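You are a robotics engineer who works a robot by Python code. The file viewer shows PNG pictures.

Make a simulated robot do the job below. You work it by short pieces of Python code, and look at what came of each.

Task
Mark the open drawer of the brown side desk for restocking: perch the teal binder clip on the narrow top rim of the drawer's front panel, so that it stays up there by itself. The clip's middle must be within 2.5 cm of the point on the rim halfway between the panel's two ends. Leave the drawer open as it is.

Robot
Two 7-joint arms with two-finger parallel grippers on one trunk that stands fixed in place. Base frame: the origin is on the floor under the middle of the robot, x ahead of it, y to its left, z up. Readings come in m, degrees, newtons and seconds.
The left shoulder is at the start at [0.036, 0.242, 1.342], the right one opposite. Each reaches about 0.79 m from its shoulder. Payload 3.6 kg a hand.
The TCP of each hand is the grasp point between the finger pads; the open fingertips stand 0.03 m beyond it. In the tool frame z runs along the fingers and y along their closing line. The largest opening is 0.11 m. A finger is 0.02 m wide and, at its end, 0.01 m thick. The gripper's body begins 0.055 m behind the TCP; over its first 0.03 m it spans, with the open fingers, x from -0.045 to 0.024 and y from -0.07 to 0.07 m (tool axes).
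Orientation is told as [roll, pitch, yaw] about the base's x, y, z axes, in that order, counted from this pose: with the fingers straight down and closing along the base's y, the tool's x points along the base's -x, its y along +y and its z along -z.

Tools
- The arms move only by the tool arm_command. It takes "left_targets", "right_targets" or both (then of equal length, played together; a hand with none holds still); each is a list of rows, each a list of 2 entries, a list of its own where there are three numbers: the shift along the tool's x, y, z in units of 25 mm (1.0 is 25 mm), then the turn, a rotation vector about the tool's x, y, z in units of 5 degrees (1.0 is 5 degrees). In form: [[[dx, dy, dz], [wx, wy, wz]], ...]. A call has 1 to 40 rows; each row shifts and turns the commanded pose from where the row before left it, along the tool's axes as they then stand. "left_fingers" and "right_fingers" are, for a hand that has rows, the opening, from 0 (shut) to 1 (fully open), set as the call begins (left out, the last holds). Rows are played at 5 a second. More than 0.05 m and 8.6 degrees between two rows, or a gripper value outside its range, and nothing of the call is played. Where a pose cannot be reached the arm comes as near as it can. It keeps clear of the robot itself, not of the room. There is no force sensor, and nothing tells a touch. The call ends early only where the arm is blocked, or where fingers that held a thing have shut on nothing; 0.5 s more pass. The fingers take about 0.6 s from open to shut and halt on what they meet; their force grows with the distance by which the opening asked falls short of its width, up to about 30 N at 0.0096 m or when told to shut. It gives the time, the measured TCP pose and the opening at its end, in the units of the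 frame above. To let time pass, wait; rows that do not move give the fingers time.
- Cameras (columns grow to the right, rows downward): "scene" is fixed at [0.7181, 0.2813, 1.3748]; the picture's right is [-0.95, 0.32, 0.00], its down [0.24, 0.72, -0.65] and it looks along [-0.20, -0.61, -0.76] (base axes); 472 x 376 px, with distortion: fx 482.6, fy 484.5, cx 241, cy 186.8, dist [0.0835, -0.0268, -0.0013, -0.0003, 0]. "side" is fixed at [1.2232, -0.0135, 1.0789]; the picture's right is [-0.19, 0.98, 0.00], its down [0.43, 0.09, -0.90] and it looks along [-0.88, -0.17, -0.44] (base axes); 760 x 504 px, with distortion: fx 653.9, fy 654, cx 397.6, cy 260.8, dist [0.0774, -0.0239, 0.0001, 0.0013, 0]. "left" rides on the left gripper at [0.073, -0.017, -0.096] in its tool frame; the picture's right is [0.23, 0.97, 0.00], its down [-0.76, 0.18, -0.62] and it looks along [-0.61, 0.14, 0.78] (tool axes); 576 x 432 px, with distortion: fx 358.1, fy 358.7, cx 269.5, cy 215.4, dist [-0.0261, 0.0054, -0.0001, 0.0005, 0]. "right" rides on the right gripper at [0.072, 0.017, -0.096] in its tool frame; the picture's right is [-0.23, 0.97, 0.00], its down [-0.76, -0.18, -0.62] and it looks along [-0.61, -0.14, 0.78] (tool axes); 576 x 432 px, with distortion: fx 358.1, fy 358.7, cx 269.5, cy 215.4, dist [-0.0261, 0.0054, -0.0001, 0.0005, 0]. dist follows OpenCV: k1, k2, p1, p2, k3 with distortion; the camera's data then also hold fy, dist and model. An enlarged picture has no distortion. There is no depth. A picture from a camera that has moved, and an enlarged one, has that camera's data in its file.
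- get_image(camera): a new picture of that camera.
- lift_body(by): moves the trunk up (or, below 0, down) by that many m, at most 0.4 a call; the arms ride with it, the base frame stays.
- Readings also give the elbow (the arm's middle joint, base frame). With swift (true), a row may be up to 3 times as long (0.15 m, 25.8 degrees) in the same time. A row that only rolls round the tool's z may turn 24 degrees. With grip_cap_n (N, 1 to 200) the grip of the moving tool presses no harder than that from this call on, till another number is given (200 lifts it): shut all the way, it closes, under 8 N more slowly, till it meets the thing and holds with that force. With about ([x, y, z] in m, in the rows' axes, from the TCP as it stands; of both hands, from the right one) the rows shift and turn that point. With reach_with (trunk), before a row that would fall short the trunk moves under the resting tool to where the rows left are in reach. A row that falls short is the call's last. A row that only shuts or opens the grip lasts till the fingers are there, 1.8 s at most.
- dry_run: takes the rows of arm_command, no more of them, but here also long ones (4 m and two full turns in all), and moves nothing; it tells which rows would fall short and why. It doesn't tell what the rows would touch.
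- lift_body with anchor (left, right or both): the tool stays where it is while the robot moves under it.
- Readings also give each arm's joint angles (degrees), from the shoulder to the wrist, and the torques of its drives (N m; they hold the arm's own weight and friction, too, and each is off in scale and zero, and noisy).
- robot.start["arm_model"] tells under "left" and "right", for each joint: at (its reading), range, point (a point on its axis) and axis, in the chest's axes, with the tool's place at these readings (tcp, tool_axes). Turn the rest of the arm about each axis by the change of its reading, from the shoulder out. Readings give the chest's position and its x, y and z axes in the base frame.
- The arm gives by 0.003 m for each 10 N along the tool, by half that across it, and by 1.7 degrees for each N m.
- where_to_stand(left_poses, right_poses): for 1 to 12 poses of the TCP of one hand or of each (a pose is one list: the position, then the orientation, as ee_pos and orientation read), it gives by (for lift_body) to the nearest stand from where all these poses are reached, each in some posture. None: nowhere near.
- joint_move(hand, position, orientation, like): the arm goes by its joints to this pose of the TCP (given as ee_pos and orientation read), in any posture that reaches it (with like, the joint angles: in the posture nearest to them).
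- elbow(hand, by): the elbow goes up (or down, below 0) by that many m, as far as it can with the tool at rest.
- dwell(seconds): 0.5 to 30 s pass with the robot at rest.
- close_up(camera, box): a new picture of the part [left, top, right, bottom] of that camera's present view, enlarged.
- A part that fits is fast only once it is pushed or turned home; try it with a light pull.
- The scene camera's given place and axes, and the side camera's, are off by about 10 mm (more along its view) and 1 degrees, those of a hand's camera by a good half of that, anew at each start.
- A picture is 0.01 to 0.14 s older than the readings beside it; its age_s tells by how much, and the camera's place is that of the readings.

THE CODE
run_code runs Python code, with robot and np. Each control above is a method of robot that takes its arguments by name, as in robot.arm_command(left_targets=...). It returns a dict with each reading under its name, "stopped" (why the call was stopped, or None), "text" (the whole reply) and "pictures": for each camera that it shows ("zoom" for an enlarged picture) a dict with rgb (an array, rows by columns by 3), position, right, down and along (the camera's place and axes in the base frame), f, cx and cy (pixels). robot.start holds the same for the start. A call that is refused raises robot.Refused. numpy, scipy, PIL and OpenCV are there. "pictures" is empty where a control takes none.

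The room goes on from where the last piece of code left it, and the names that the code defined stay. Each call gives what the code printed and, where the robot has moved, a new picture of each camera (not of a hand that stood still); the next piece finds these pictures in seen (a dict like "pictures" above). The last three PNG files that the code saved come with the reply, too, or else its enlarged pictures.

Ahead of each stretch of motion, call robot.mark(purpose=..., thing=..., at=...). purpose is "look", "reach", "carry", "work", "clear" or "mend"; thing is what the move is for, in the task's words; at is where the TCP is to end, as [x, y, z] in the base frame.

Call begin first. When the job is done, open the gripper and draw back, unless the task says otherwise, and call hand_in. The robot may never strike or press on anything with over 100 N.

Request:
begin()

```text
The code runs in /workdir/runs/start0.
clock: 0.0
left_ee_pos: [0.4116, 0.0241, 0.957]
left_orientation: [0.0, -0.1, 0.0]
left_finger_gap: 0.11
left_joint angles: [25.9, -8.4, -32.3, 86.8, 63.0, -144.0, 92.0]
left_joint torques: [14.3, -8.66, 1.58, 2.53, 0.04, 0.03, -0.1]
left_elbow: [0.1789, 0.1827, 1.0711]
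right_ee_pos: [0.3843, -0.2802, 0.8637]
right_orientation: [-0.1, -0.1, 0.1]
right_finger_gap: 0.1101
right_joint angles: [25.0, 41.8, -48.1, 93.6, 74.1, -96.9, 66.5]
right_joint torques: [10.05, 5.32, 5.49, 4.16, 0.1, 0.03, -0.01]
right_elbow: [0.1453, -0.4346, 1.121]
trunk travel left (down, up): [-0.456, 0.307]
chest position: [0.0159, -0.0005, 1.3429]
chest axes: [[0.999, 0.0002, -0.0445], [-0.0002, 1.0, 0.0002], [0.0445, -0.0001, 0.999]]
at 0 s; pictures: scene, right, left, side
```

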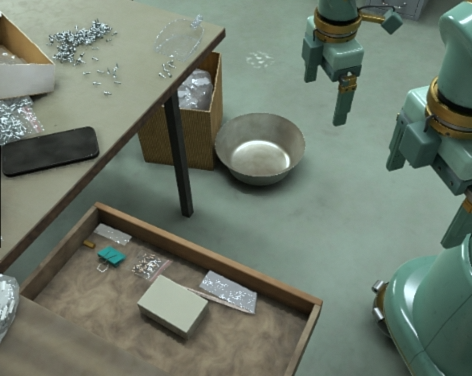

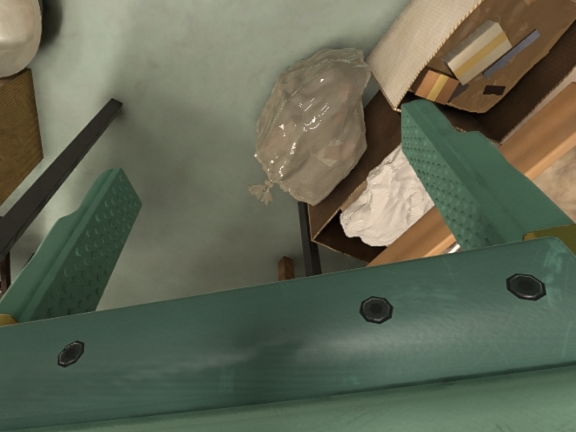

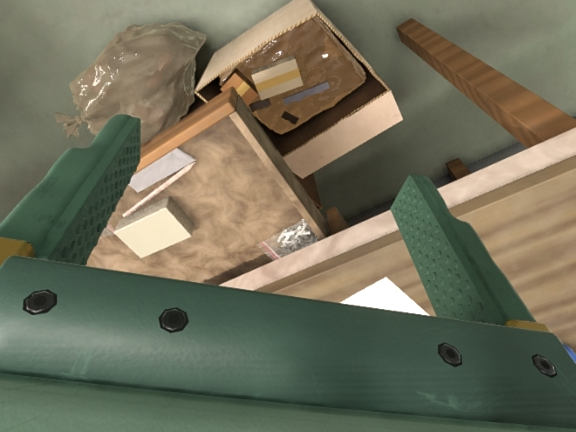

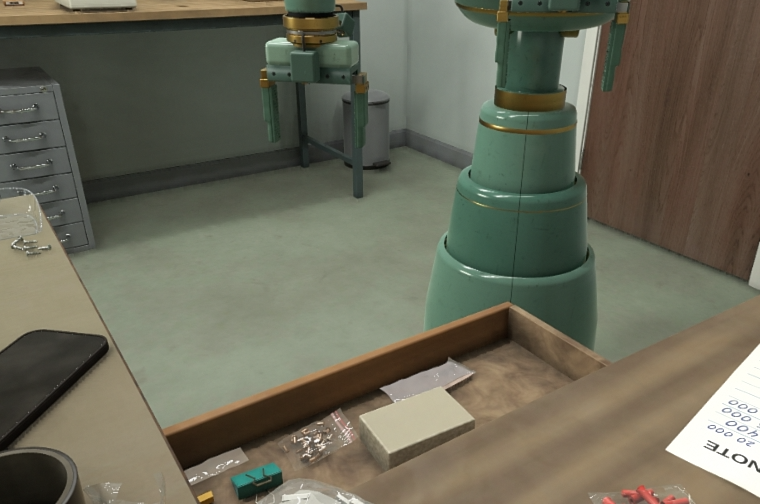

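```python
print(robot.start.keys())
for k,v in robot.start['pictures'].items():
    print(k,{a:b for a,b in v.items() if a!='rgb'})
print(robot.start['arm_model'])
z1=robot.close_up(camera='scene',box=[75,225,155,289])
z2=robot.close_up(camera='side',box=[200,430,312,504])
z3=robot.close_up(camera='scene',box=[0,170,340,376])
print(z1['text'])
```

```text
dict_keys(['stopped', 'text', 'clock', 'left_ee_pos', 'left_orientation', 'left_finger_gap', 'left_joint angles', 'left_joint torques', 'left_elbow', 'right_ee_pos', 'right_orientation', 'right_finger_gap', 'right_joint angles', 'right_joint torques', 'right_elbow', 'trunk travel left (down, up)', 'chest position', 'chest axes', 'pictures', 'arm_model'])
scene {'position': array([0.7181, 0.2813, 1.3748]), 'right': array([-0.9485,  0.3167,  0.    ]), 'down': array([ 0.2414,  0.723 , -0.6473]), 'along': array([-0.205 , -0.614 , -0.7622]), 'f': 482.6, 'cx': 241.0, 'cy': 186.8, 'fy': 484.5, 'dist': array([ 0.0835, -0.0268, -0.0013, -0.0003,  0.    ]), 'model': 'radial', 'age_s': 0.071}
right {'position': array([ 0.3114, -0.2641,  0.9598]), 'right': array([ 0.2254,  0.9743, -0.0013]), 'down': array([ 0.762 , -0.1754,  0.6233]), 'along': array([ 0.607 , -0.1415, -0.782 ]), 'f': 358.1, 'cx': 269.5, 'cy': 215.4, 'fy': 358.7, 'dist': array([-0.0261,  0.0054, -0.0001,  0.0005,  0.    ]), 'model': 'radial', 'age_s': 0.034}
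left {'position': array([0.3366, 0.0067, 1.0497]), 'right': array([-2.259e-01,  9.741e-01, -4.000e-04]), 'down': array([0.7633, 0.1773, 0.6213]), 'along': array([ 0.6053,  0.14  , -0.7836]), 'f': 358.1, 'cx': 269.5, 'cy': 215.4, 'fy': 358.7, 'dist': array([-0.0261,  0.0054, -0.0001,  0.0005,  0.    ]), 'model': 'radial', 'age_s': 0.045}
side {'position': array([ 1.2232, -0.0135,  1.0789]), 'right': array([-0.193 ,  0.9812,  0.    ]), 'down': array([ 0.4336,  0.0853, -0.897 ]), 'along': array([-0.8802, -0.1731, -0.4419]), 'f': 653.9, 'cx': 397.6, 'cy': 260.8, 'fy': 654.0, 'dist': array([ 0.0774, -0.0239,  0.0001,  0.0013,  0.    ]), 'model': 'radial', 'age_s': 0.114}
{'left': {'at': [25.9, -8.37, -32.33, 86.84, 63.05, -143.96, 91.99], 'range': [[-66.0, 170.0], [-23.0, 147.0], [-147.0, 147.0], [2.0, 144.0], [-164.0, 164.0], [-164.0, 164.0], [-172.0, 172.0]], 'point': [[0.0195, 0.1739, 0.0002], [0.0195, 0.2419, 0.0002], [0.06, 0.2283, -0.0831], [0.1756, 0.181, -0.2646], [0.256, 0.1282, -0.2553], [0.4027, 0.0232, -0.179], [0.4051, 0.0232, -0.2339]], 'axis': [[0.0, -1.0, 0.0002], [0.8994, 0.0001, 0.4372], [-0.4325, 0.1457, 0.8898], [-0.5347, -0.836, -0.123], [-0.7487, 0.5362, -0.3897], [-0.8868, 0.0298, 0.4613], [-0.0444, 0.0, 0.999]], 'slides': [False, False, False, False, False, False, False], 'tcp': [0.4111, 0.0232, -0.3688], 'tool_axes': [[-0.999, -0.0003, -0.0444], [-0.0003, 1.0, 0.0], [0.0444, 0.0, -0.999]]}, 'right': {'at': [24.96, 41.84, -48.13, 93.63, 74.1, -96.88, 66.49], 'range': [[-66.0, 170.0], [-23.0, 147.0], [-147.0, 147.0], [2.0, 144.0], [-164.0, 164.0], [-164.0, 164.0], [-172.0, 172.0]], 'point': [[0.0195, -0.1735, 0.0003], [0.0195, -0.2415, 0.0003], [0.0489, -0.3039, -0.0629], [0.1414, -0.4335, -0.2153], [0.2252, -0.3969, -0.2468], [0.3805, -0.2802, -0.2714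], [0.383, -0.2804, -0.3264]], 'axis': [[0.0, -1.0, 0.0002], [-0.9065, -0.0001, -0.4222], [0.3146, -0.6671, -0.6753], [0.4871, -0.4972, 0.7181], [0.7932, 0.5959, -0.1255], [0.8167, -0.3451, -0.4625], [0.0458, -0.0021, -0.999]], 'slides': [False, False, False, False, False, False, False], 'tcp': [0.3892, -0.2807, -0.4612], 'tool_axes': [[-0.999, -0.0016, -0.0458], [-0.0015, 1.0, -0.0022], [0.0458, -0.0021, -0.999]]}}
5.93 times; it has an f, cx and cy of its own
at 0 s; pictures: 002_zoom.png, 003_zoom.png, 004_zoom.png
```

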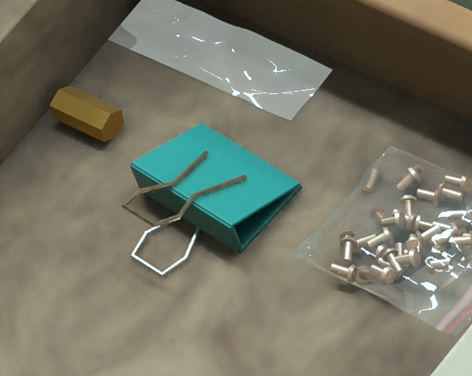

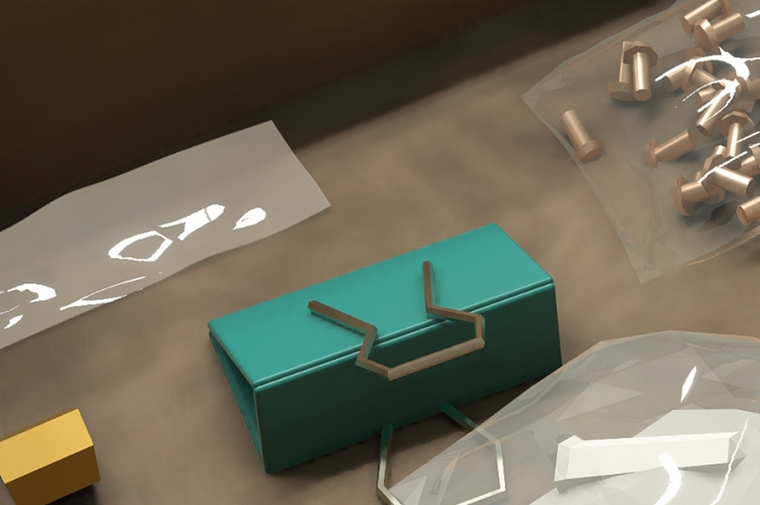

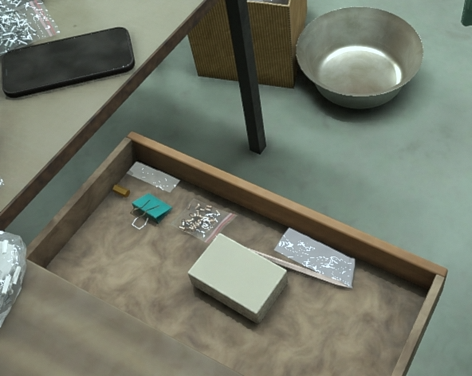

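```python
import cv2
from PIL import Image
def ray(p,uv):
    K=np.array([[p['f'],0,p['cx']],[0,p.get('fy',p['f']),p['cy']],[0,0,1]])
    d=np.array(p['dist']) if p.get('dist') is not None else np.zeros(5)
    xy=cv2.undistortPoints(np.array([[uv]],float),K,d)[0,0]
    v=xy[0]*np.array(p['right'])+xy[1]*np.array(p['down'])+np.array(p['along'])
    return np.array(p['position']),v/np.linalg.norm(v)
def proj(p,X):
    X=np.atleast_2d(X)-np.array(p['position'])
    Rm=np.array([p['right'],p['down'],p['along']])
    c=X@Rm.T
    K=np.array([[p['f'],0,p['cx']],[0,p.get('fy',p['f']),p['cy']],[0,0,1]])
    d=np.array(p['dist']) if p.get('dist') is not None else np.zeros(5)
    return cv2.projectPoints(c,np.zeros(3),np.zeros(3),K,d)[0][:,0]
def tri(*rs):
    A=np.zeros((3,3));b=np.zeros(3)
    for o,v in rs:
        M=np.eye(3)-np.outer(v,v);A+=M;b+=M@o
    X=np.linalg.solve(A,b)
    return X,[np.linalg.norm(np.cross(X-o,v)) for o,v in rs]
def onz(r,z):
    o,v=r;return o+v*(z-o[2])/v[2]
np.set_printoptions(precision=4,suppress=True)
P0=robot.start['pictures']
Z1=z1['pictures']['zoom'];Z2=z2['pictures']['zoom']
print({a:b for a,b in Z1.items() if a!='rgb'})
a=robot.close_up(camera='scene',box=[270,270,350,334])['pictures']['zoom']
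b=robot.close_up(camera='side',box=[450,280,576,364])['pictures']['zoom']
c=robot.close_up(camera='scene',box=[65,185,145,249])['pictures']['zoom']
ZA,ZB,ZC=a,b,c
```

```text
{'position': array([0.7181, 0.2813, 1.3748]), 'right': array([-0.9485,  0.3167,  0.    ]), 'down': array([ 0.2414,  0.723 , -0.6473]), 'along': array([-0.205 , -0.614 , -0.7622]), 'f': 2861.1, 'cx': 976.7, 'cy': -224.0, 'age_s': 0.071}
at 0 s; pictures: 005_zoom.png, 006_zoom.png, 007_zoom.png
```

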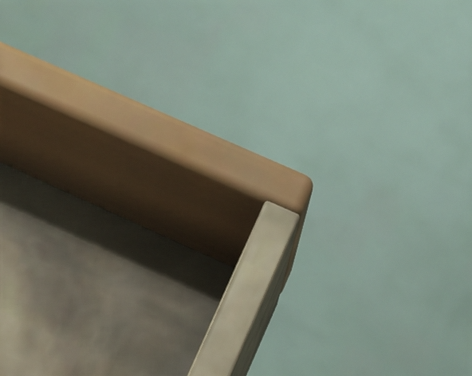

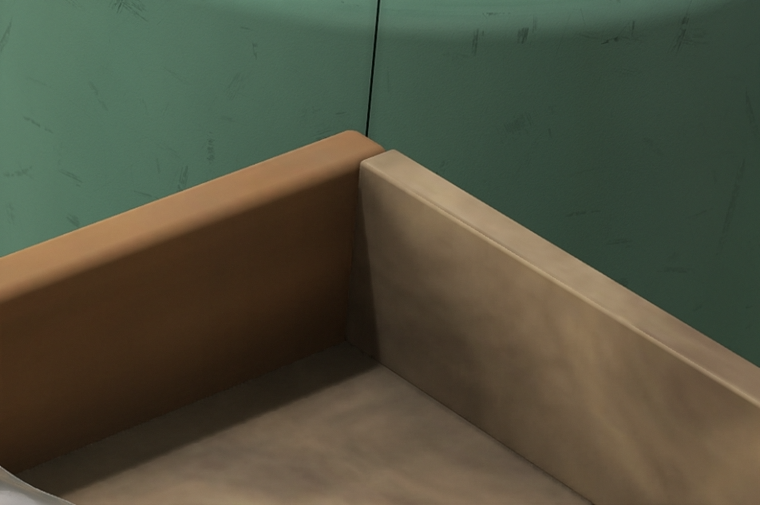

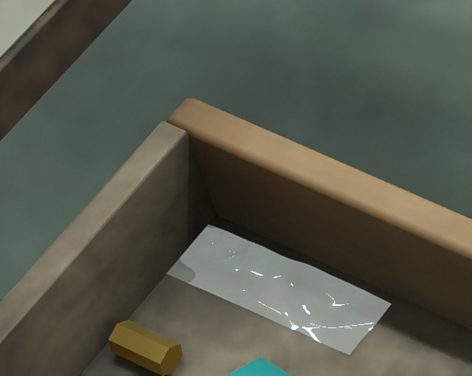

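```python
print('rim outer corner',tri(ray(ZA,(313,177)),ray(ZB,(352,128))))
print('sidewall top inner corner',tri(ray(ZA,(266,201)),ray(ZB,(361,161))))
print('sidewall top outer corner',tri(ray(ZA,(300,214)),ray(ZB,(394,149))))
print('clip top: spine L',tri(ray(Z1,(131,163)),ray(Z2,(254,386))))
print('clip top: spine R',tri(ray(Z1,(234,226)),ray(Z2,(553,280))))
print('clip mouth L',tri(ray(Z1,(201,123)),ray(Z2,(209,323))))
print('clip mouth R',tri(ray(Z1,(301,183)),ray(Z2,(495,224))))
print('clip spine bottom R',tri(ray(Z1,(240,253)),ray(Z2,(562,366))))
S0=P0['scene'];D0=P0['side'];L0=P0['left']
print('box',tri(ray(S0,(159.5,275)),ray(D0,(359,415))),tri(ray(S0,(208,301)),ray(D0,(440,386))),tri(ray(S0,(186,333)),ray(D0,(475,419))),tri(ray(S0,(137.5,303)),ray(D0,(389,453))))
ZL=robot.close_up(camera='left',box=[110,70,350,270])['pictures']['zoom']
ZS=robot.close_up(camera='side',box=[340,340,500,480])['pictures']['zoom']
ZT=robot.close_up(camera='scene',box=[125,250,265,350])['pictures']['zoom']
```

```text
rim outer corner (array([ 0.4791, -0.0196,  0.6639]), [np.float64(0.0045185339535985785), np.float64(0.004518533953598599)])
sidewall top inner corner (array([ 0.4942, -0.017 ,  0.6646]), [np.float64(0.004357356146311261), np.float64(0.004357356146311101)])
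sidewall top outer corner (array([ 0.4871, -0.0105,  0.6643]), [np.float64(0.004544513005714201), np.float64(0.004544513005714214)])
clip top: spine L (array([ 0.8127, -0.2454,  0.6336]), [np.float64(0.0042791634337491415), np.float64(0.004279163433749082)])
clip top: spine R (array([ 0.7866, -0.213 ,  0.6338]), [np.float64(0.004393257527139679), np.float64(0.004393257527139784)])
clip mouth L (array([ 0.7915, -0.2625,  0.6211]), [np.float64(0.00409633635570159), np.float64(0.004096336355701589)])
clip mouth R (array([ 0.7657, -0.2303,  0.6214]), [np.float64(0.0042712464479476575), np.float64(0.004271246447947603)])
clip spine bottom R (array([ 0.7877, -0.2126,  0.6194]), [np.float64(0.004525616781124929), np.float64(0.004525616781124918)])
box (array([ 0.7174, -0.1555,  0.6512]), [np.float64(0.003773893247353126), np.float64(0.003773893247353005)]) (array([ 0.653 , -0.083 ,  0.6502]), [np.float64(0.0045047299488382726), np.float64(0.004504729948838291)]) (array([ 0.7002, -0.0418,  0.6512]), [np.float64(0.004555228656212684), np.float64(0.004555228656212694)]) (array([ 0.7621, -0.1162,  0.6501]), [np.float64(0.004730381502263283), np.float64(0.004730381502263242)])
at 0 s; pictures: 008_zoom.png, 009_zoom.png, 010_zoom.png
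```

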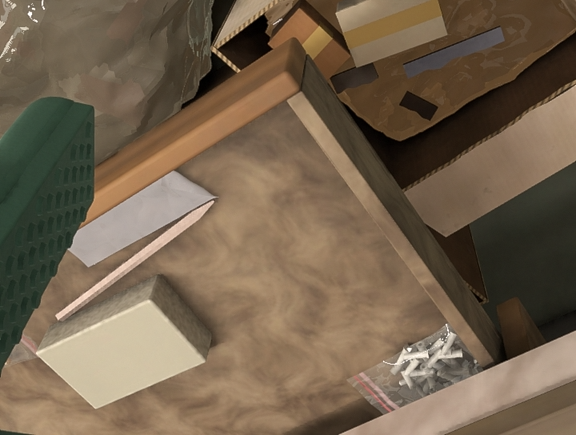

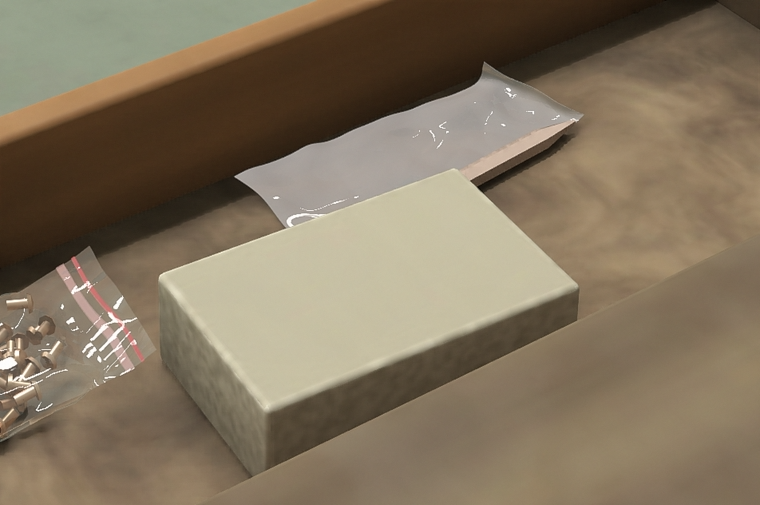

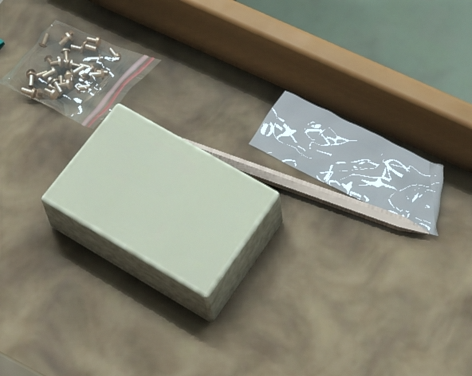

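```python
ZG1=robot.close_up(camera='scene',box=[275,30,395,135])['pictures']['zoom']
ZG2=robot.close_up(camera='side',box=[240,60,390,160])['pictures']['zoom']
ZG3=robot.close_up(camera='side',box=[480,5,640,110])['pictures']['zoom']
from scipy.spatial.transform import Rotation as Rot
R0=np.diag([-1.,1,-1])
def Rof(o): return Rot.from_euler('xyz',o,degrees=True).as_matrix()@R0
st=robot.start
for h in ['left','right']:
    p=np.array(st[h+'_ee_pos']);R=Rof(st[h+'_orientation'])
    for s in (-1,1):
        X=p+R@np.array([0,s*0.06,0.03])
        print(h,s,X,proj(ZG1,X),proj(ZG2,X),proj(ZG3,X),proj(S0,X),proj(P0[h],X))
```

```text
left -1 [ 0.4117 -0.0359  0.927 ] [[454.2724 522.512 ]] [[1368.418    92.9804]] [[148.8902 346.1478]] [[395.4933 175.7666]] [[116.2426 145.719 ]]
left 1 [0.4117 0.0841 0.927 ] [[659.3031 806.6789]] [[1896.1745  112.4797]] [[649.23   364.6341]] [[453.9375 255.35  ]] [[406.4889 203.1438]]
right -1 [ 0.3845 -0.3403  0.8338] [[140.5448 196.392 ]] [[213.4783 382.0132]] [[-946.0509  620.1654]] [[308.3034  85.2163]] [[135.9035 193.2911]]
right 1 [ 0.3842 -0.2203  0.8336] [[248.1228 355.4025]] [[643.7841 406.2704]] [[-538.0992  643.1625]] [[337.9798 129.4535]] [[424.0434 134.9017]]
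at 0 s; pictures: 011_zoom.png, 012_zoom.png, 013_zoom.png
```

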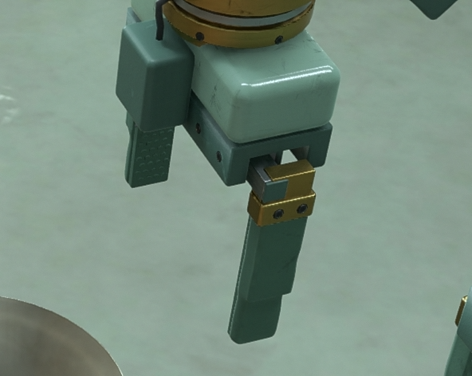

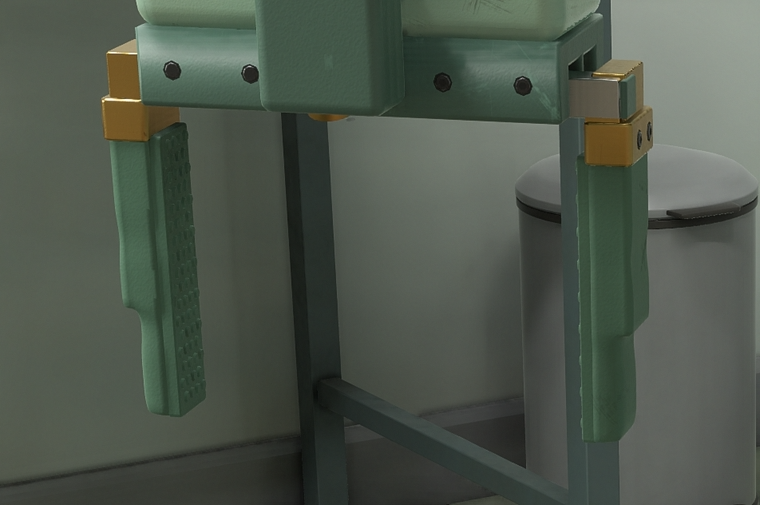

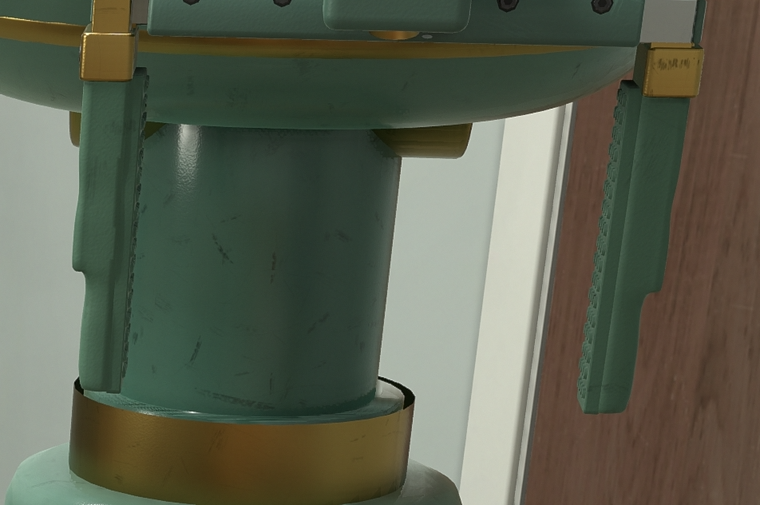

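```python
ZR1=robot.close_up(camera='right',box=[70,145,190,235])['pictures']['zoom']
ZR2=robot.close_up(camera='right',box=[365,80,485,170])['pictures']['zoom']
ZG4=robot.close_up(camera='scene',box=[332,145,472,257])['pictures']['zoom']
for h,Zs in [('right',[ZR1,ZR2]),('left',[ZG4])]:
    p=np.array(st[h+'_ee_pos']);R=Rof(st[h+'_orientation'])
    for s in (-1,1):
      for x in (-.01,.01):
        for y in (.055,.065):
            X=p+R@np.array([x,s*y,0.03])
            print(h,x,s*y,[proj(Z,X) for Z in Zs])
```

```text
right -0.01 -0.055 [array([[415.6095, 309.11  ]]), array([[-986.6877,  617.4144]])]
right -0.01 -0.065 [array([[317.4772, 328.1499]]), array([[-1084.4724,   636.3869]])]
right 0.01 -0.055 [array([[318.9359, 130.7237]]), array([[-1083.0189,   439.6599]])]
right 0.01 -0.065 [array([[213.7123, 153.0164]]), array([[-1187.8699,   461.8737]])]
right -0.01 0.055 [array([[1622.5458,   74.9364]]), array([[215.9742, 384.0702]])]
right -0.01 0.065 [array([[1745.3539,   51.1088]]), array([[338.3475, 360.3269]])]
right 0.01 0.055 [array([[1625.6892, -146.1259]]), array([[219.1065, 163.7908]])]
right 0.01 0.065 [array([[1759.9741, -174.5756]]), array([[352.9159, 135.4418]])]
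left -0.01 -0.055 [array([[199.6287, 119.7423]])]
left -0.01 -0.065 [array([[185.8668, 100.2576]])]
left 0.01 -0.055 [array([[248.0129, 106.7498]])]
left 0.01 -0.065 [array([[233.8532,  87.5303]])]
left -0.01 0.055 [array([[372.2057, 364.0844]])]
left -0.01 0.065 [array([[390.1172, 389.4442]])]
left 0.01 0.055 [array([[425.4089, 347.5361]])]
left 0.01 0.065 [array([[443.8025, 372.5024]])]
at 0 s; pictures: 014_zoom.png, 015_zoom.png, 016_zoom.png
```

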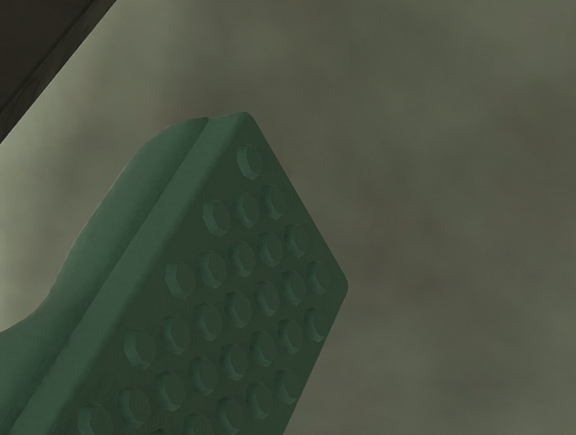

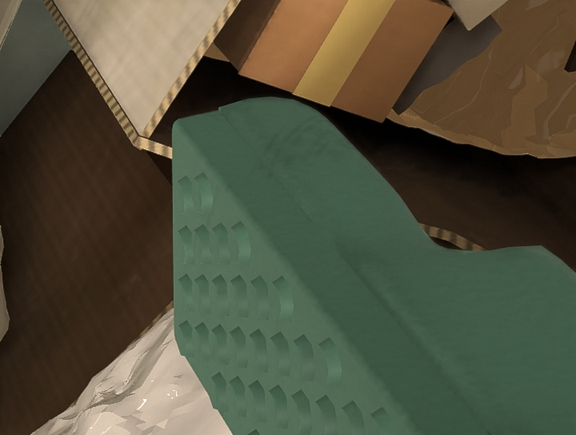

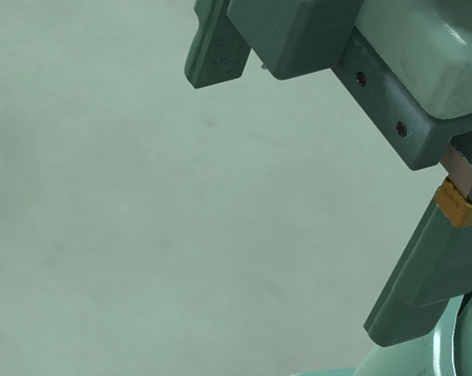

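```python
from scipy.optimize import least_squares
def corr(p,x):
    q=dict(p);Rm=np.array([p['right'],p['down'],p['along']]).T
    q['position']=np.array(p['position'])+Rm@x[:3]
    R2=Rm@Rot.from_rotvec(x[3:6]).as_matrix()
    q['right'],q['down'],q['along']=R2.T
    return q
def T(rd,h,v): return np.array(rd[h+'_ee_pos'])+Rof(rd[h+'_orientation'])@np.array(v)
known=[ # cam, pic, uv, X, sigma px
('scene',ZG1,(131,188),T(st,'right',[-.01,-.055,.03]),3),('scene',ZG1,(167,180),T(st,'right',[.01,-.055,.03]),3),
('scene',ZG1,(256,340),T(st,'right',[0,.064,.03]),4),('scene',ZG1,(228,334),T(st,'right',[-.01,.055,.03]),3),
('scene',ZG4,(195,88),T(st,'left',[-.01,-.055,.03]),3),('scene',ZG4,(241,76),T(st,'left',[.01,-.055,.03]),3),('scene',ZG4,(363,328),T(st,'left',[-.01,.055,.03]),3),
('side',ZG2,(181,417),T(st,'right',[-.01,-.055,.03]),4),('side',ZG2,(204,398),T(st,'right',[.01,-.055,.03]),4),('side',ZG2,(583,442),T(st,'right',[-.01,.055,.03]),4),
('side',ZG3,(121,392),T(st,'left',[-.01,-.055,.03]),4),('side',ZG3,(584,414),T(st,'left',[-.01,.055,.03]),4),
('right',ZR1,(247,109),T(st,'right',[.01,-.055,.03]),5),('right',ZR1,(350,286),T(st,'right',[-.01,-.055,.03]),5),
('right',ZR2,(173,120),T(st,'right',[.01,.055,.03]),5),('right',ZR2,(175,343),T(st,'right',[-.01,.055,.03]),8),
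('left',L0,(140,118),T(st,'left',[.01,-.055,.03]),2),('left',L0,(409,175),T(st,'left',[.01,.055,.03]),2),('left',L0,(390,210),T(st,'left',[-.01,.055,.03]),2),
]
pts={
'rimA_out':[('scene',ZA,(313,177),5),('side',ZB,(352,128),5),('left',ZL,(297,37),3)],
'swA_in':[('scene',ZA,(266,201),2),('side',ZB,(361,161),2),('left',ZL,(287,101),1.5)],
'swA_out':[('scene',ZA,(300,214),2),('side',ZB,(394,149),2),('left',ZL,(302,92),1.5)],
'spL':[('scene',Z1,(131,163),2),('side',Z2,(254,386),2)],
'spR':[('scene',Z1,(234,226),2),('side',Z2,(553,280),2)],
'moL':[('scene',Z1,(201,123),2),('side',Z2,(209,323),2)],
'moR':[('scene',Z1,(301,183),2),('side',Z2,(495,224),2)],
'spRb':[('scene',Z1,(240,253),2),('side',Z2,(562,366),4)],
'b1':[('scene',ZT,(118,104),2),('side',ZS,(160,275),3),('left',ZL,(37,348),2)],
'b2':[('scene',ZT,(280,194),2),('side',ZS,(456,169),3),('left',ZL,(151,298),2)],
'b3':[('scene',ZT,(207,296),2),('side',ZS,(578,287),3),('left',ZL,(206,359),2)],
'b4':[('scene',ZT,(41,199),2),('side',ZS,(268,410),3),('left',ZL,(97,408),2)],
'picktip':[('scene',ZT,(436,235),3),('side',ZS,(582,119),3),('left',ZL,(217,198),2)],
'bagc':[('scene',ZT,(443,164),3),('side',ZS,(484,62),3),('left',ZL,(176,171),2)],
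}
cams=['scene','side','left','right']
def BA(extra=None):
    names=list(pts)
    X0=[tri(*[ray(p,uv) for c,p,uv,s in pts[n]])[0] for n in names]
    def res(x):
        C={c:x[6*i:6*i+6] for i,c in enumerate(cams)};r=[]
        for c in cams:
            k=1 if c in('scene','side') else .55
            r+=list(C[c]/(k*np.array([.007,.007,.012,.011,.011,.011])))
        for c,p,uv,X,s in known: r+=list((proj(corr(p,C[c]),X)[0]-uv)/s)
        XX={n:x[24+3*i:27+3*i] for i,n in enumerate(names)}
        for n in names:
            for c,p,uv,s in pts[n]: r+=list((proj(corr(p,C[c]),XX[n])[0]-uv)/s)
        for a,b in [('b1','b2'),('b2','b3'),('b3','b4')]: r.append((XX[a][2]-XX[b][2])/.001)
        if extra: r+=extra(C,XX)
        return np.array(r)
    s=least_squares(res,np.r_[np.zeros(24),np.ravel(X0)],x_scale=.01)
    cov=np.linalg.inv(s.jac.T@s.jac);sd=np.sqrt(np.diag(cov))
    C={c:s.x[6*i:6*i+6] for i,c in enumerate(cams)}
    XX={n:s.x[24+3*i:27+3*i] for i,n in enumerate(names)}
    print('cost',s.cost,len(s.fun),'maxres',np.abs(s.fun).max(),np.abs(s.fun).argmax())
    for c in cams: print(c,C[c][:3],np.degrees(C[c][3:]))
    for i,n in enumerate(names): print(n,XX[n],sd[24+3*i:27+3*i])
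    return C,XX,s
C,XX,sol=BA()
print(sol.fun[24:24+2*len(known)])
```

```text
cost 48.582612444259496 139 maxres 4.969030859415727 62
scene [ 0.0003  0.0097 -0.0136] [-0.1465 -0.2507 -0.1046]
side [ 0.0045 -0.003  -0.0041] [ 0.2538  0.4497 -0.3459]
left [-0.0025  0.0027 -0.0035] [-0.303   0.0017 -0.0437]
right [0.0046 0.002  0.0035] [-0.0536  0.0585  0.2802]
rimA_out [ 0.4799 -0.0054  0.6691] [0.0015 0.001  0.0015]
swA_in [ 0.5038 -0.0021  0.677 ] [0.0012 0.0007 0.0011]
swA_out [0.4971 0.0044 0.677 ] [0.0012 0.0007 0.0011]
spL [ 0.8203 -0.2268  0.6463] [0.0016 0.0017 0.0021]
spR [ 0.7942 -0.1953  0.6461] [0.0016 0.0016 0.002 ]
moL [ 0.7994 -0.2435  0.6342] [0.0016 0.0016 0.0021]
moR [ 0.7737 -0.2121  0.6341] [0.0016 0.0015 0.002 ]
spRb [ 0.7954 -0.1947  0.632 ] [0.0016 0.0016 0.0021]
b1 [ 0.7237 -0.1397  0.6608] [0.0015 0.0014 0.0017]
b2 [ 0.661  -0.0668  0.6612] [0.0015 0.0012 0.0016]
b3 [ 0.7064 -0.0277  0.6613] [0.0016 0.0013 0.0017]
b4 [ 0.7701 -0.1     0.6616] [0.0016 0.0015 0.0018]
picktip [ 0.5934 -0.0348  0.6364] [0.0016 0.0011 0.0016]
bagc [ 0.578  -0.0651  0.6427] [0.0015 0.0011 0.0016]
[-0.2071  0.0465  0.132   0.0759 -0.5118 -0.17   -0.8395 -0.9126  0.2064
  0.9448  0.7254  0.788  -0.2638 -0.5106  0.1277  0.1385  0.7585  0.0086
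 -1.3071  0.3363  1.1607 -0.3701  0.0412 -0.5448 -0.144  -0.9412  0.3209
  0.502   0.0153  0.0253 -0.0609  0.7924 -0.1911 -0.3104  0.1519 -0.4134
 -0.5587  0.5053]
at 0 s; pictures: none, as the robot has not moved
```

```python
pts['rimA_out']=pts['rimA_out'][:2]
C,XX,sol=BA()
cs=lambda p:corr(p,C['scene']); cd=lambda p:corr(p,C['side']); cl=lambda p:corr(p,C['left']); cr=lambda p:corr(p,C['right'])
zr=XX['swA_in'][2]
for n,Z,uv in [('A out',ZA,(313,177)),('swA in',ZA,(266,201)),('swA out',ZA,(300,214)),('B out',ZC,(189,97)),('swB out',ZC,(164,121)),('swB in',ZC,(188,132))]:
    print(n,onz(ray(cs(Z),uv),zr))
ZU=robot.close_up(camera='scene',box=[0,0,240,192])['pictures']['zoom']
ZV=robot.close_up(camera='side',box=[0,180,480,504])['pictures']['zoom']
ZW=robot.close_up(camera='scene',box=[0,184,240,376])['pictures']['zoom']
```

```text
cost 24.554267528558317 137 maxres 3.6746478008632124 132
scene [ 0.0019  0.0097 -0.0127] [-0.1334 -0.3772 -0.0291]
side [ 0.0024 -0.002  -0.004 ] [ 0.3246  0.5798 -0.328 ]
left [-0.0024  0.0029 -0.0041] [-0.2423 -0.0402  0.007 ]
right [0.0046 0.002  0.0035] [-0.0536  0.0585  0.2802]
rimA_out [ 0.4891 -0.0048  0.6764] [0.002  0.0011 0.0018]
swA_in [ 0.5039 -0.0025  0.6769] [0.0012 0.0007 0.0011]
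swA_out [0.4971 0.0041 0.6769] [0.0012 0.0007 0.0011]
spL [ 0.8205 -0.2274  0.6465] [0.0016 0.0017 0.0021]
spR [ 0.7944 -0.1959  0.6462] [0.0016 0.0016 0.002 ]
moL [ 0.7997 -0.244   0.6344] [0.0016 0.0016 0.0021]
moR [ 0.7739 -0.2127  0.6343] [0.0016 0.0015 0.0019]
spRb [ 0.7956 -0.1953  0.6321] [0.0016 0.0016 0.0021]
b1 [ 0.7237 -0.1404  0.6605] [0.0015 0.0014 0.0017]
b2 [ 0.6609 -0.0674  0.6609] [0.0015 0.0012 0.0016]
b3 [ 0.7064 -0.0283  0.661 ] [0.0016 0.0013 0.0017]
b4 [ 0.7702 -0.1008  0.6613] [0.0016 0.0015 0.0018]
picktip [ 0.5933 -0.0352  0.6361] [0.0016 0.0011 0.0016]
bagc [ 0.5779 -0.0656  0.6424] [0.0015 0.0011 0.0016]
A out [ 0.4892 -0.0047  0.6769]
swA in [ 0.5039 -0.0023  0.6769]
swA out [0.4969 0.004  0.6769]
B out [ 0.8021 -0.3176  0.6769]
swB out [ 0.8108 -0.3104  0.6769]
swB in [ 0.8042 -0.3036  0.6769]
at 0 s; pictures: 017_zoom.png, 018_zoom.png, 019_zoom.png
```

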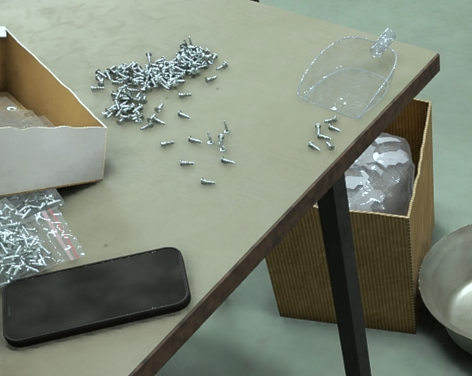

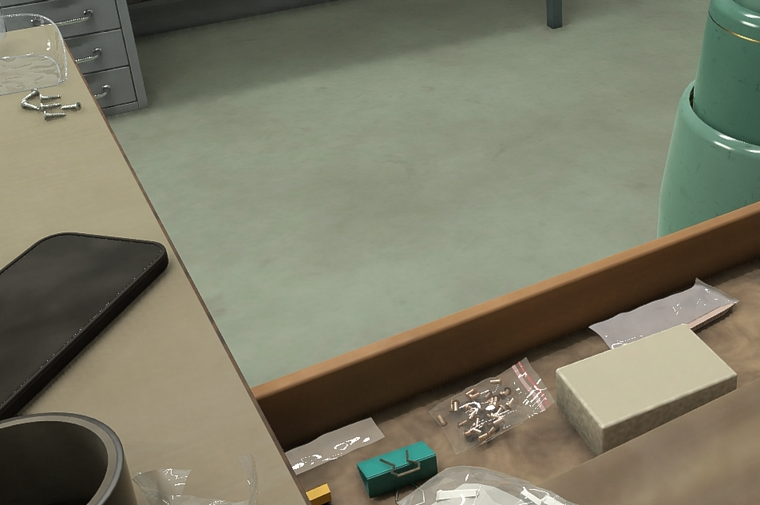

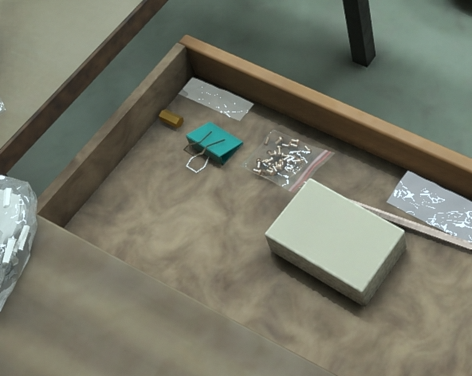

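```python
pts.pop('bagc')
C,XX,sol=BA()
def plane(p,a,b):
    o,v=ray(p,a);_,w=ray(p,b);n=np.cross(v,w);return o,n/np.linalg.norm(n)
def hit(r,pl):
    o,v=r;return o+v*((pl[0]-o)@pl[1])/(v@pl[1])
pl=plane(cd(ZV),(62,42),(306,504))
print('table edge',hit(ray(cs(ZU),(438,54)),pl),hit(ray(cs(ZU),(131,374)),pl),hit(ray(cs(ZW),(0,152)),pl))
pl=plane(cd(ZV),(535,482),(760,378))
print('desk edge',hit(ray(cs(ZW),(37,215)),pl),hit(ray(cs(ZW),(330,376)),pl))
print('phone',tri(ray(cs(ZU),(186,300)),ray(cd(ZV),(164,248))))
print('brass',tri(ray(cs(Z1),(90,105)),ray(cd(Z2),(45,440))))
print('wire top',tri(ray(cs(Z1),(124,206)),ray(cd(Z2),(390,376))),tri(ray(cs(Z1),(155,226)),ray(cd(Z2),(482,343))))
print('wire bot',tri(ray(cs(Z1),(163,274)),ray(cd(Z2),(503,488))))
zf=.633
for n,uv in [('bag c',(292,254)),('bag top',(390,147)),('screw',(340,270)),('screw2',(370,180)),('flatbag',(293,120)),('flatbag2',(332,70)),('brass',(123,125))]:
    print(n,onz(ray(cs(Z1),uv),zf))
cc=(XX['spL']+XX['spR']+XX['moL']+XX['moR'])/4
w=XX['spR']-XX['spL']+XX['moR']-XX['moL'];print(cc,np.degrees(np.arctan2(w[1],w[0]))-90,np.linalg.norm(w)/2)
for h in ['right','left']:
  for y1,y2 in [(39.5,-45),(39.5,135),(39.5,45),(-140.5,-45)]:
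    r=robot.where_to_stand(**{h+'_poses':[[.799,-.218,.665,0,0,y1],[.799,-.218,.76,0,0,y1],[.65,-.157,.71,0,0,y2],[.65,-.157,.79,0,0,y2]]})
    print(h,y1,y2,r['text'])
```

```text
cost 12.97091696134471 131 maxres 1.41405176337731 1
scene [ 0.0018  0.0099 -0.0128] [-0.123  -0.3739 -0.0435]
side [ 0.0027 -0.0019 -0.004 ] [ 0.3386  0.5574 -0.3295]
left [-0.0027  0.0026 -0.0038] [-0.2963  0.0568  0.102 ]
right [0.0046 0.002  0.0035] [-0.0536  0.0585  0.2802]
rimA_out [ 0.489  -0.0047  0.6764] [0.002  0.0011 0.0018]
swA_in [ 0.5039 -0.0023  0.677 ] [0.0012 0.0007 0.0011]
swA_out [0.4972 0.0042 0.677 ] [0.0012 0.0007 0.0011]
spL [ 0.8205 -0.2273  0.6465] [0.0016 0.0017 0.0021]
spR [ 0.7944 -0.1958  0.6462] [0.0016 0.0016 0.002 ]
moL [ 0.7997 -0.2439  0.6344] [0.0016 0.0016 0.0021]
moR [ 0.7739 -0.2126  0.6343] [0.0016 0.0015 0.0019]
spRb [ 0.7956 -0.1952  0.6321] [0.0016 0.0016 0.0021]
b1 [ 0.7237 -0.1402  0.6605] [0.0015 0.0014 0.0017]
b2 [ 0.6609 -0.0672  0.6609] [0.0015 0.0012 0.0016]
b3 [ 0.7064 -0.0282  0.661 ] [0.0016 0.0013 0.0017]
b4 [ 0.7701 -0.1006  0.6612] [0.0016 0.0015 0.0018]
picktip [ 0.5933 -0.035   0.6362] [0.0016 0.0011 0.0016]
table edge [ 0.4425 -0.6852  0.7454] [ 0.836  -0.2935  0.7475] [ 0.9443 -0.1852  0.7468]
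desk edge [ 0.9185 -0.1192  0.7491] [0.7421 0.0597 0.7465]
phone (array([ 0.779 , -0.3578,  0.7572]), [np.float64(0.00044387873410984397), np.float64(0.0004438787341099285)])
brass (array([ 0.8303, -0.2533,  0.6429]), [np.float64(0.0013974713251454637), np.float64(0.0013974713251454325)])
wire top (array([ 0.8233, -0.2068,  0.655 ]), [np.float64(8.593709433987058e-05), np.float64(8.593709433979094e-05)]) (array([ 0.8155, -0.1972,  0.6549]), [np.float64(1.5106555158829146e-05), np.float64(1.5106555158843694e-05)])
wire bot (array([ 0.8184, -0.195 ,  0.6329]), [np.float64(7.474230506288806e-05), np.float64(7.474230506278548e-05)])
bag c [ 0.7807 -0.1895  0.633 ]
bag top [ 0.7458 -0.2177  0.633 ]
screw [ 0.768  -0.1795  0.633 ]
screw2 [ 0.7538 -0.2079  0.633 ]
flatbag [ 0.7726 -0.237   0.633 ]
flatbag2 [ 0.7578 -0.2518  0.633 ]
brass [ 0.8229 -0.2518  0.633 ]
[ 0.7971 -0.2199  0.6403] 39.525209908059 0.040733578804321637
right 39.5 -45 by: None
right 39.5 135 by: None
right 39.5 45 by: None
right -140.5 -45 by: None
left 39.5 -45 by: None
left 39.5 135 by: None
left 39.5 45 by: None
left -140.5 -45 by: None
at 0 s; pictures: scene, side
```

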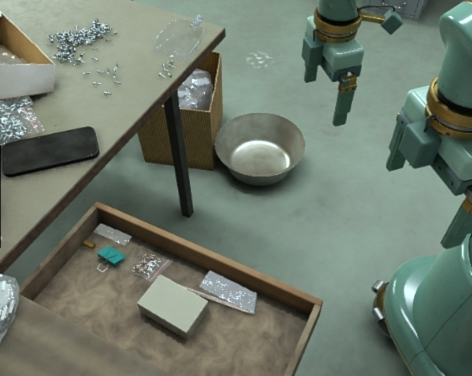

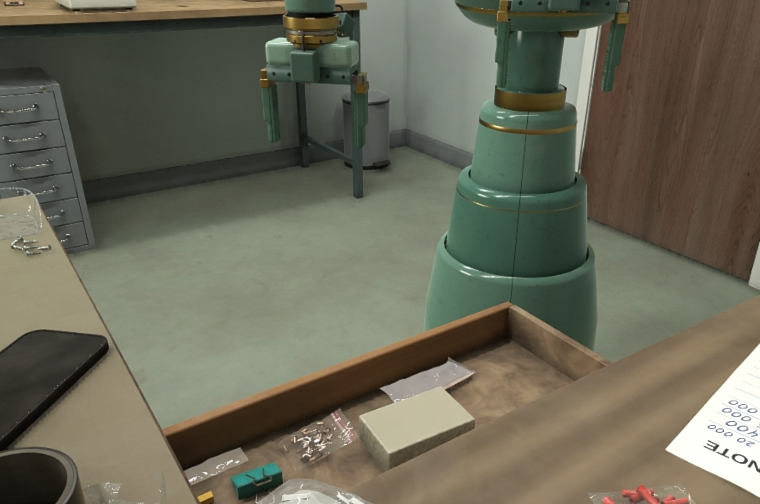

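```python
def oOf(R): return Rot.from_matrix(R@R0.T).as_euler('xyz',degrees=True)
def wts(h,ps):
    r=robot.where_to_stand(**{h+'_poses':[list(map(float,p)) for p in ps]});return r['text']
for h in ['right','left']:
    for pit in [0,-10,-20,-30,-40]:
        print(h,pit,'grasp',wts(h,[[.799,-.218,.665,0,pit,39.5]]),'| place',wts(h,[[.65,-.157,.71,0,pit,-45]]),wts(h,[[.65,-.157,.71,0,pit,45]]))
```

```text
right 0 grasp by: None | place by: -0.4 by: -0.4
right -10 grasp by: None | place by: -0.4 by: -0.4
right -20 grasp by: None | place by: -0.4 by: -0.4
right -30 grasp by: -0.4 | place by: -0.4 by: -0.3
right -40 grasp by: -0.4 | place by: -0.4 by: -0.3
left 0 grasp by: None | place by: None by: None
left -10 grasp by: None | place by: None by: None
left -20 grasp by: None | place by: -0.4 by: None
left -30 grasp by: None | place by: -0.4 by: None
left -40 grasp by: None | place by: -0.4 by: None
at 0 s; pictures: scene, side
```

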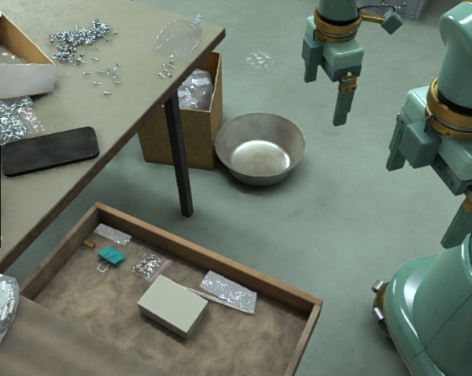

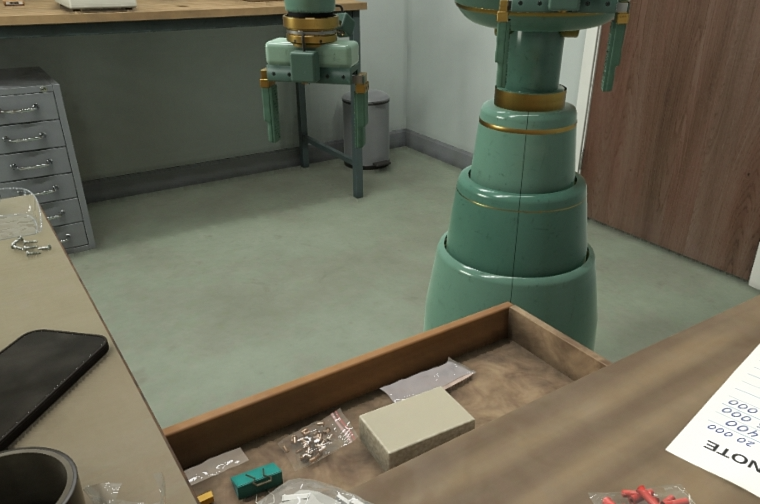

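```python
hd=np.array([np.cos(np.radians(39.5)),np.sin(np.radians(39.5)),0]);wd=np.array([-hd[1],hd[0],0])
sp=(XX['spL']+XX['spR'])/2
def grasp(pit,yaw=39.5):
    R=Rof([0,pit,yaw]);corner=np.array([sp[0],sp[1],.634])-hd*.009
    return corner-R@np.array([.01,0,.03])
for pit in [-15,-20,-25,-30,-35]:
    g=grasp(pit);print(pit,g,wts('right',[[*g,0,pit,39.5]]))
g=grasp(-30)
for z in [.957,.9,.85,.8,.757]:
    print(z,robot.where_to_stand(left_poses=[[.4116,.0241,z,0,0,0]],right_poses=[[*map(float,g),0,-30,39.5]])['text'])
print(wts('right',[[*g,0,-30,39.5],[.3843,-.2802,.8637,0,0,0],[.64,-.147,.71,0,-30,-45]]))
def rows_to(p0,Ra,p1,Rb,n):
    out=[];rv=Rot.from_matrix(Ra.T@Rb).as_rotvec();pp,RR=np.array(p0),Ra
    for i in range(1,n+1):
        t=i/n;p=np.array(p0)*(1-t)+np.array(p1)*t;R=Ra@Rot.from_rotvec(rv*t).as_matrix()
        out.append([list(map(float,RR.T@(p-pp)/.025)),list(map(float,np.degrees(Rot.from_matrix(RR.T@R).as_rotvec())/5))]);pp,RR=p,R
    return out
r=robot.dry_run(right_targets=rows_to(st['right_ee_pos'],Rof(st['right_orientation']),g+[-.03,-.02,.1],Rof([0,-30,39.5]),12));print(r['text'])
for x in np.arange(.55,.82,.02):
    print(round(x,2),wts('right',[[x,-.242,.75,0,0,0]]),wts('right',[[x,-.242,.9,0,0,0]]))
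```

```text
-15 [ 0.802  -0.2161  0.6656] by: None
-20 [ 0.7999 -0.2179  0.6656] by: None
-25 [ 0.7977 -0.2196  0.6654] by: -0.4
-30 [ 0.7956 -0.2213  0.665 ] by: -0.4
-35 [ 0.7936 -0.223   0.6643] by: -0.4
0.957 by: -0.4
0.9 by: -0.4
0.85 by: -0.4
0.8 by: -0.4
0.757 by: -0.4
by: -0.4
right hand would fall short: row 6, 7, 8, 9, 10, 11, 12 (row 6: the arm is stretched; short by 0.004 m and 0.0 degrees; the last pose is in reach with the trunk moved by -0.35 m; with reach_with the robot looks for a place from which the rows are in reach)
0.55 by: -0.3 by: -0.2
0.57 by: -0.3 by: -0.2
0.59 by: -0.3 by: -0.3
0.61 by: -0.4 by: -0.3
0.63 by: -0.4 by: -0.4
0.65 by: -0.4 by: -0.4
0.67 by: -0.4 by: -0.4
0.69 by: -0.4 by: -0.4
0.71 by: -0.4 by: -0.4
0.73 by: -0.4 by: None
0.75 by: None by: None
0.77 by: None by: None
0.79 by: None by: None
0.81 by: None by: None
at 0 s; pictures: scene, side
```

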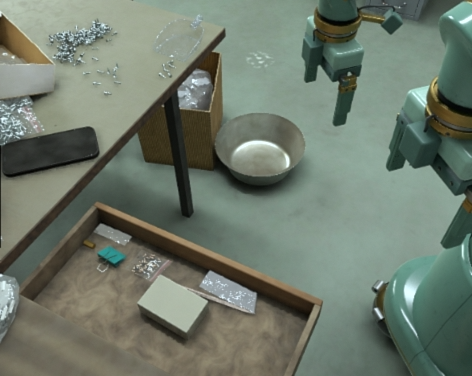

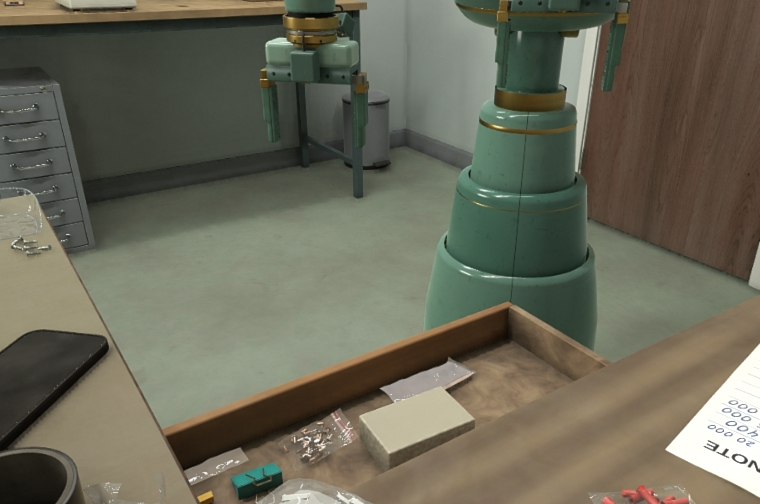

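```python
g=grasp(-25);Rg=Rof([0,-25,39.5])
pre=g+np.array([0,0,.065])-hd*.012
robot.mark(purpose='reach',thing='teal binder clip',at=list(map(float,g)))
r=robot.lift_body(by=-0.17,anchor='right');print(r['text'])
p0=np.array(r['right_ee_pos']);Ra=Rof(r['right_orientation'])
t=.58
pm=p0*(1-t)+pre*t+[0,0,.02];Rm=Ra@Rot.from_rotvec(Rot.from_matrix(Ra.T@Rg).as_rotvec()*.75).as_matrix()
rows=rows_to(p0,Ra,pm,Rm,9)
d=robot.dry_run(right_targets=rows);print(pm,d['text'])
if 'fall short' not in d['text'] or 'no row' in d['text'].lower():
    r=robot.arm_command(right_targets=rows,right_fingers=0.052/0.11);print(r['text'])
```

```text
clock: 3.2
left_ee_pos: [0.4116, 0.0232, 0.7859]
left_orientation: [0.0, -0.1, 0.0]
left_finger_gap: 0.11
left_joint angles: [25.6, -8.1, -33.7, 96.6, 66.9, -152.8, 99.8]
left_joint torques: [11.7, -9.33, 1.08, 2.74, 0.09, 0.01, -0.17]
left_elbow: [0.1885, 0.1824, 0.8793]
right_ee_pos: [0.3843, -0.2804, 0.8642]
right_orientation: [-0.1, -0.1, 0.1]
right_finger_gap: 0.1101
right_joint angles: [41.8, 58.1, -45.8, 124.8, 105.0, -121.5, 95.1]
right_joint torques: [8.82, 5.43, 6.27, 2.14, -0.01, 0.04, -0.06]
right_elbow: [0.1936, -0.4935, 1.0275]
trunk travel left (down, up): [-0.286, 0.477]
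chest position: [0.0571, 0.0, 1.1728]
chest axes: [[0.9871, 0.0, -0.1603], [0.0, 1.0, 0.0002], [0.1603, -0.0002, 0.9871]]
[ 0.6187 -0.2496  0.8066] every row is in reach
clock: 5.4
left_ee_pos: [0.4116, 0.0232, 0.7854]
left_orientation: [0.0, -0.1, 0.0]
left_finger_gap: 0.11
left_joint angles: [25.6, -8.2, -33.7, 96.6, 66.9, -152.8, 99.8]
left_joint torques: [12.6, -8.71, 1.16, 2.73, 0.08, 0.02, -0.09]
left_elbow: [0.1866, 0.18, 0.8848]
right_ee_pos: [0.6185, -0.2478, 0.8069]
right_orientation: [1.9, -18.7, 29.1]
right_finger_gap: 0.0516
right_joint angles: [52.9, 27.2, -37.9, 70.1, 75.8, -92.9, 19.2]
right_joint torques: [15.33, 2.94, 5.11, 5.16, 0.1, 0.29, 0.02]
right_elbow: [0.2928, -0.3657, 0.9811]
right joints allow a turn about the tool's z of: [200.0, -190.0]
trunk travel left (down, up): [-0.286, 0.477]
chest position: [0.0574, 0.0, 1.1725]
chest axes: [[0.987, 0.0, -0.1607], [0.0001, 1.0, 0.0002], [0.1607, -0.0002, 0.987]]
at 5 s; pictures: scene, right, left, side
```

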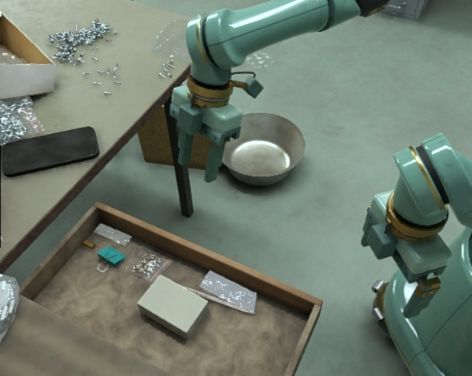

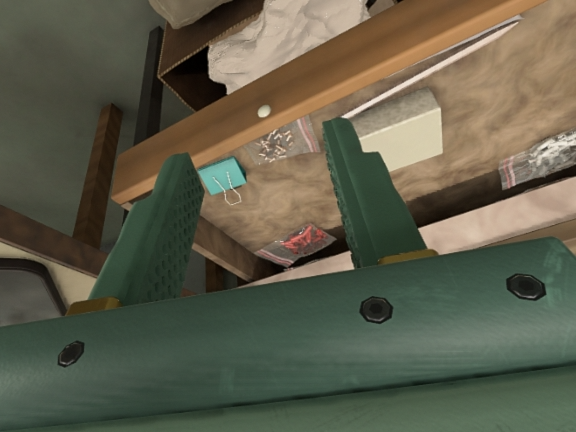

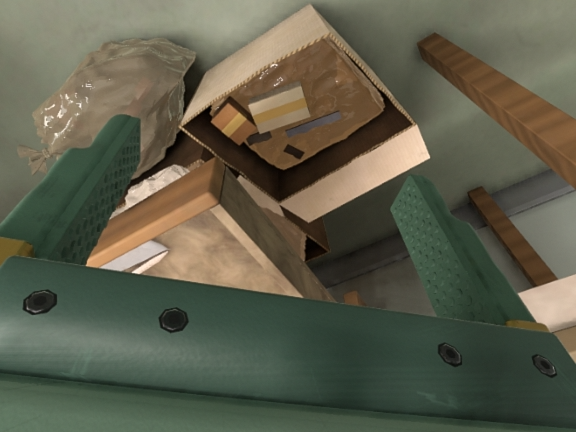

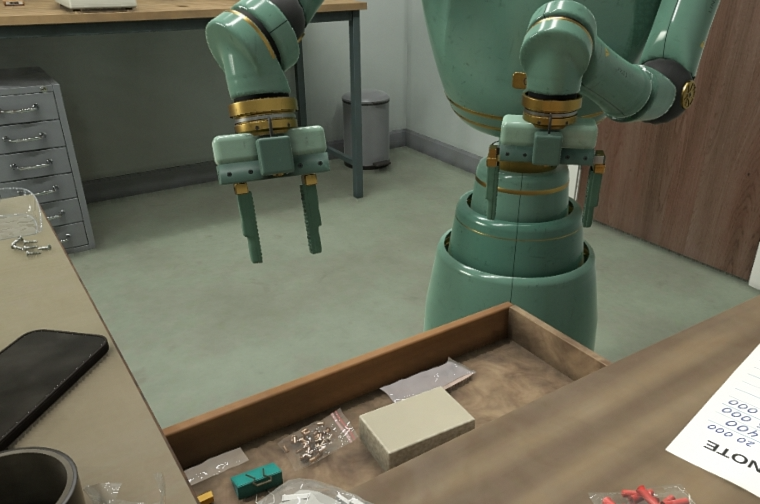

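```python
r1=r;P1=dict(seen)
def zoom(cam,box): return robot.close_up(camera=cam,box=[int(round(b)) for b in box])['pictures']['zoom']
A1=zoom('right',[175,140,275,215]);A2=zoom('scene',[160,130,240,194]);A3=zoom('side',[222,200,348,284])
for n in ['spL','spR','moL','moR']: print(n,proj(cr(A1),XX[n]))
gp=r1['right_finger_gap']/2
for s in(-1,1):
    for x in(-.01,.01):
        X=T(r1,'right',[x,s*gp,.03]);print(s,x,proj(cs(A2),X),proj(cd(A3),X),proj(cr(P1['right']),X))
```

```text
spL [[203.7452 319.8213]]
spR [[408.9755 245.2957]]
moL [[125.7924 182.1808]]
moR [[336.1617 102.3152]]
-1 -0.01 [[123.2627 208.2116]] [[248.5364 375.3538]] [[204.6156 194.5543]]
-1 0.01 [[173.6315 187.7905]] [[236.6014 363.1343]] [[187.0034 153.1508]]
1 -0.01 [[250.9134 295.7086]] [[540.2277 328.1009]] [[327.2712 169.6504]]
1 0.01 [[300.5684 273.1771]] [[520.8273 317.378 ]] [[319.8812 123.6425]]
at 5 s; pictures: 105_zoom.png, 106_zoom.png, 107_zoom.png
```

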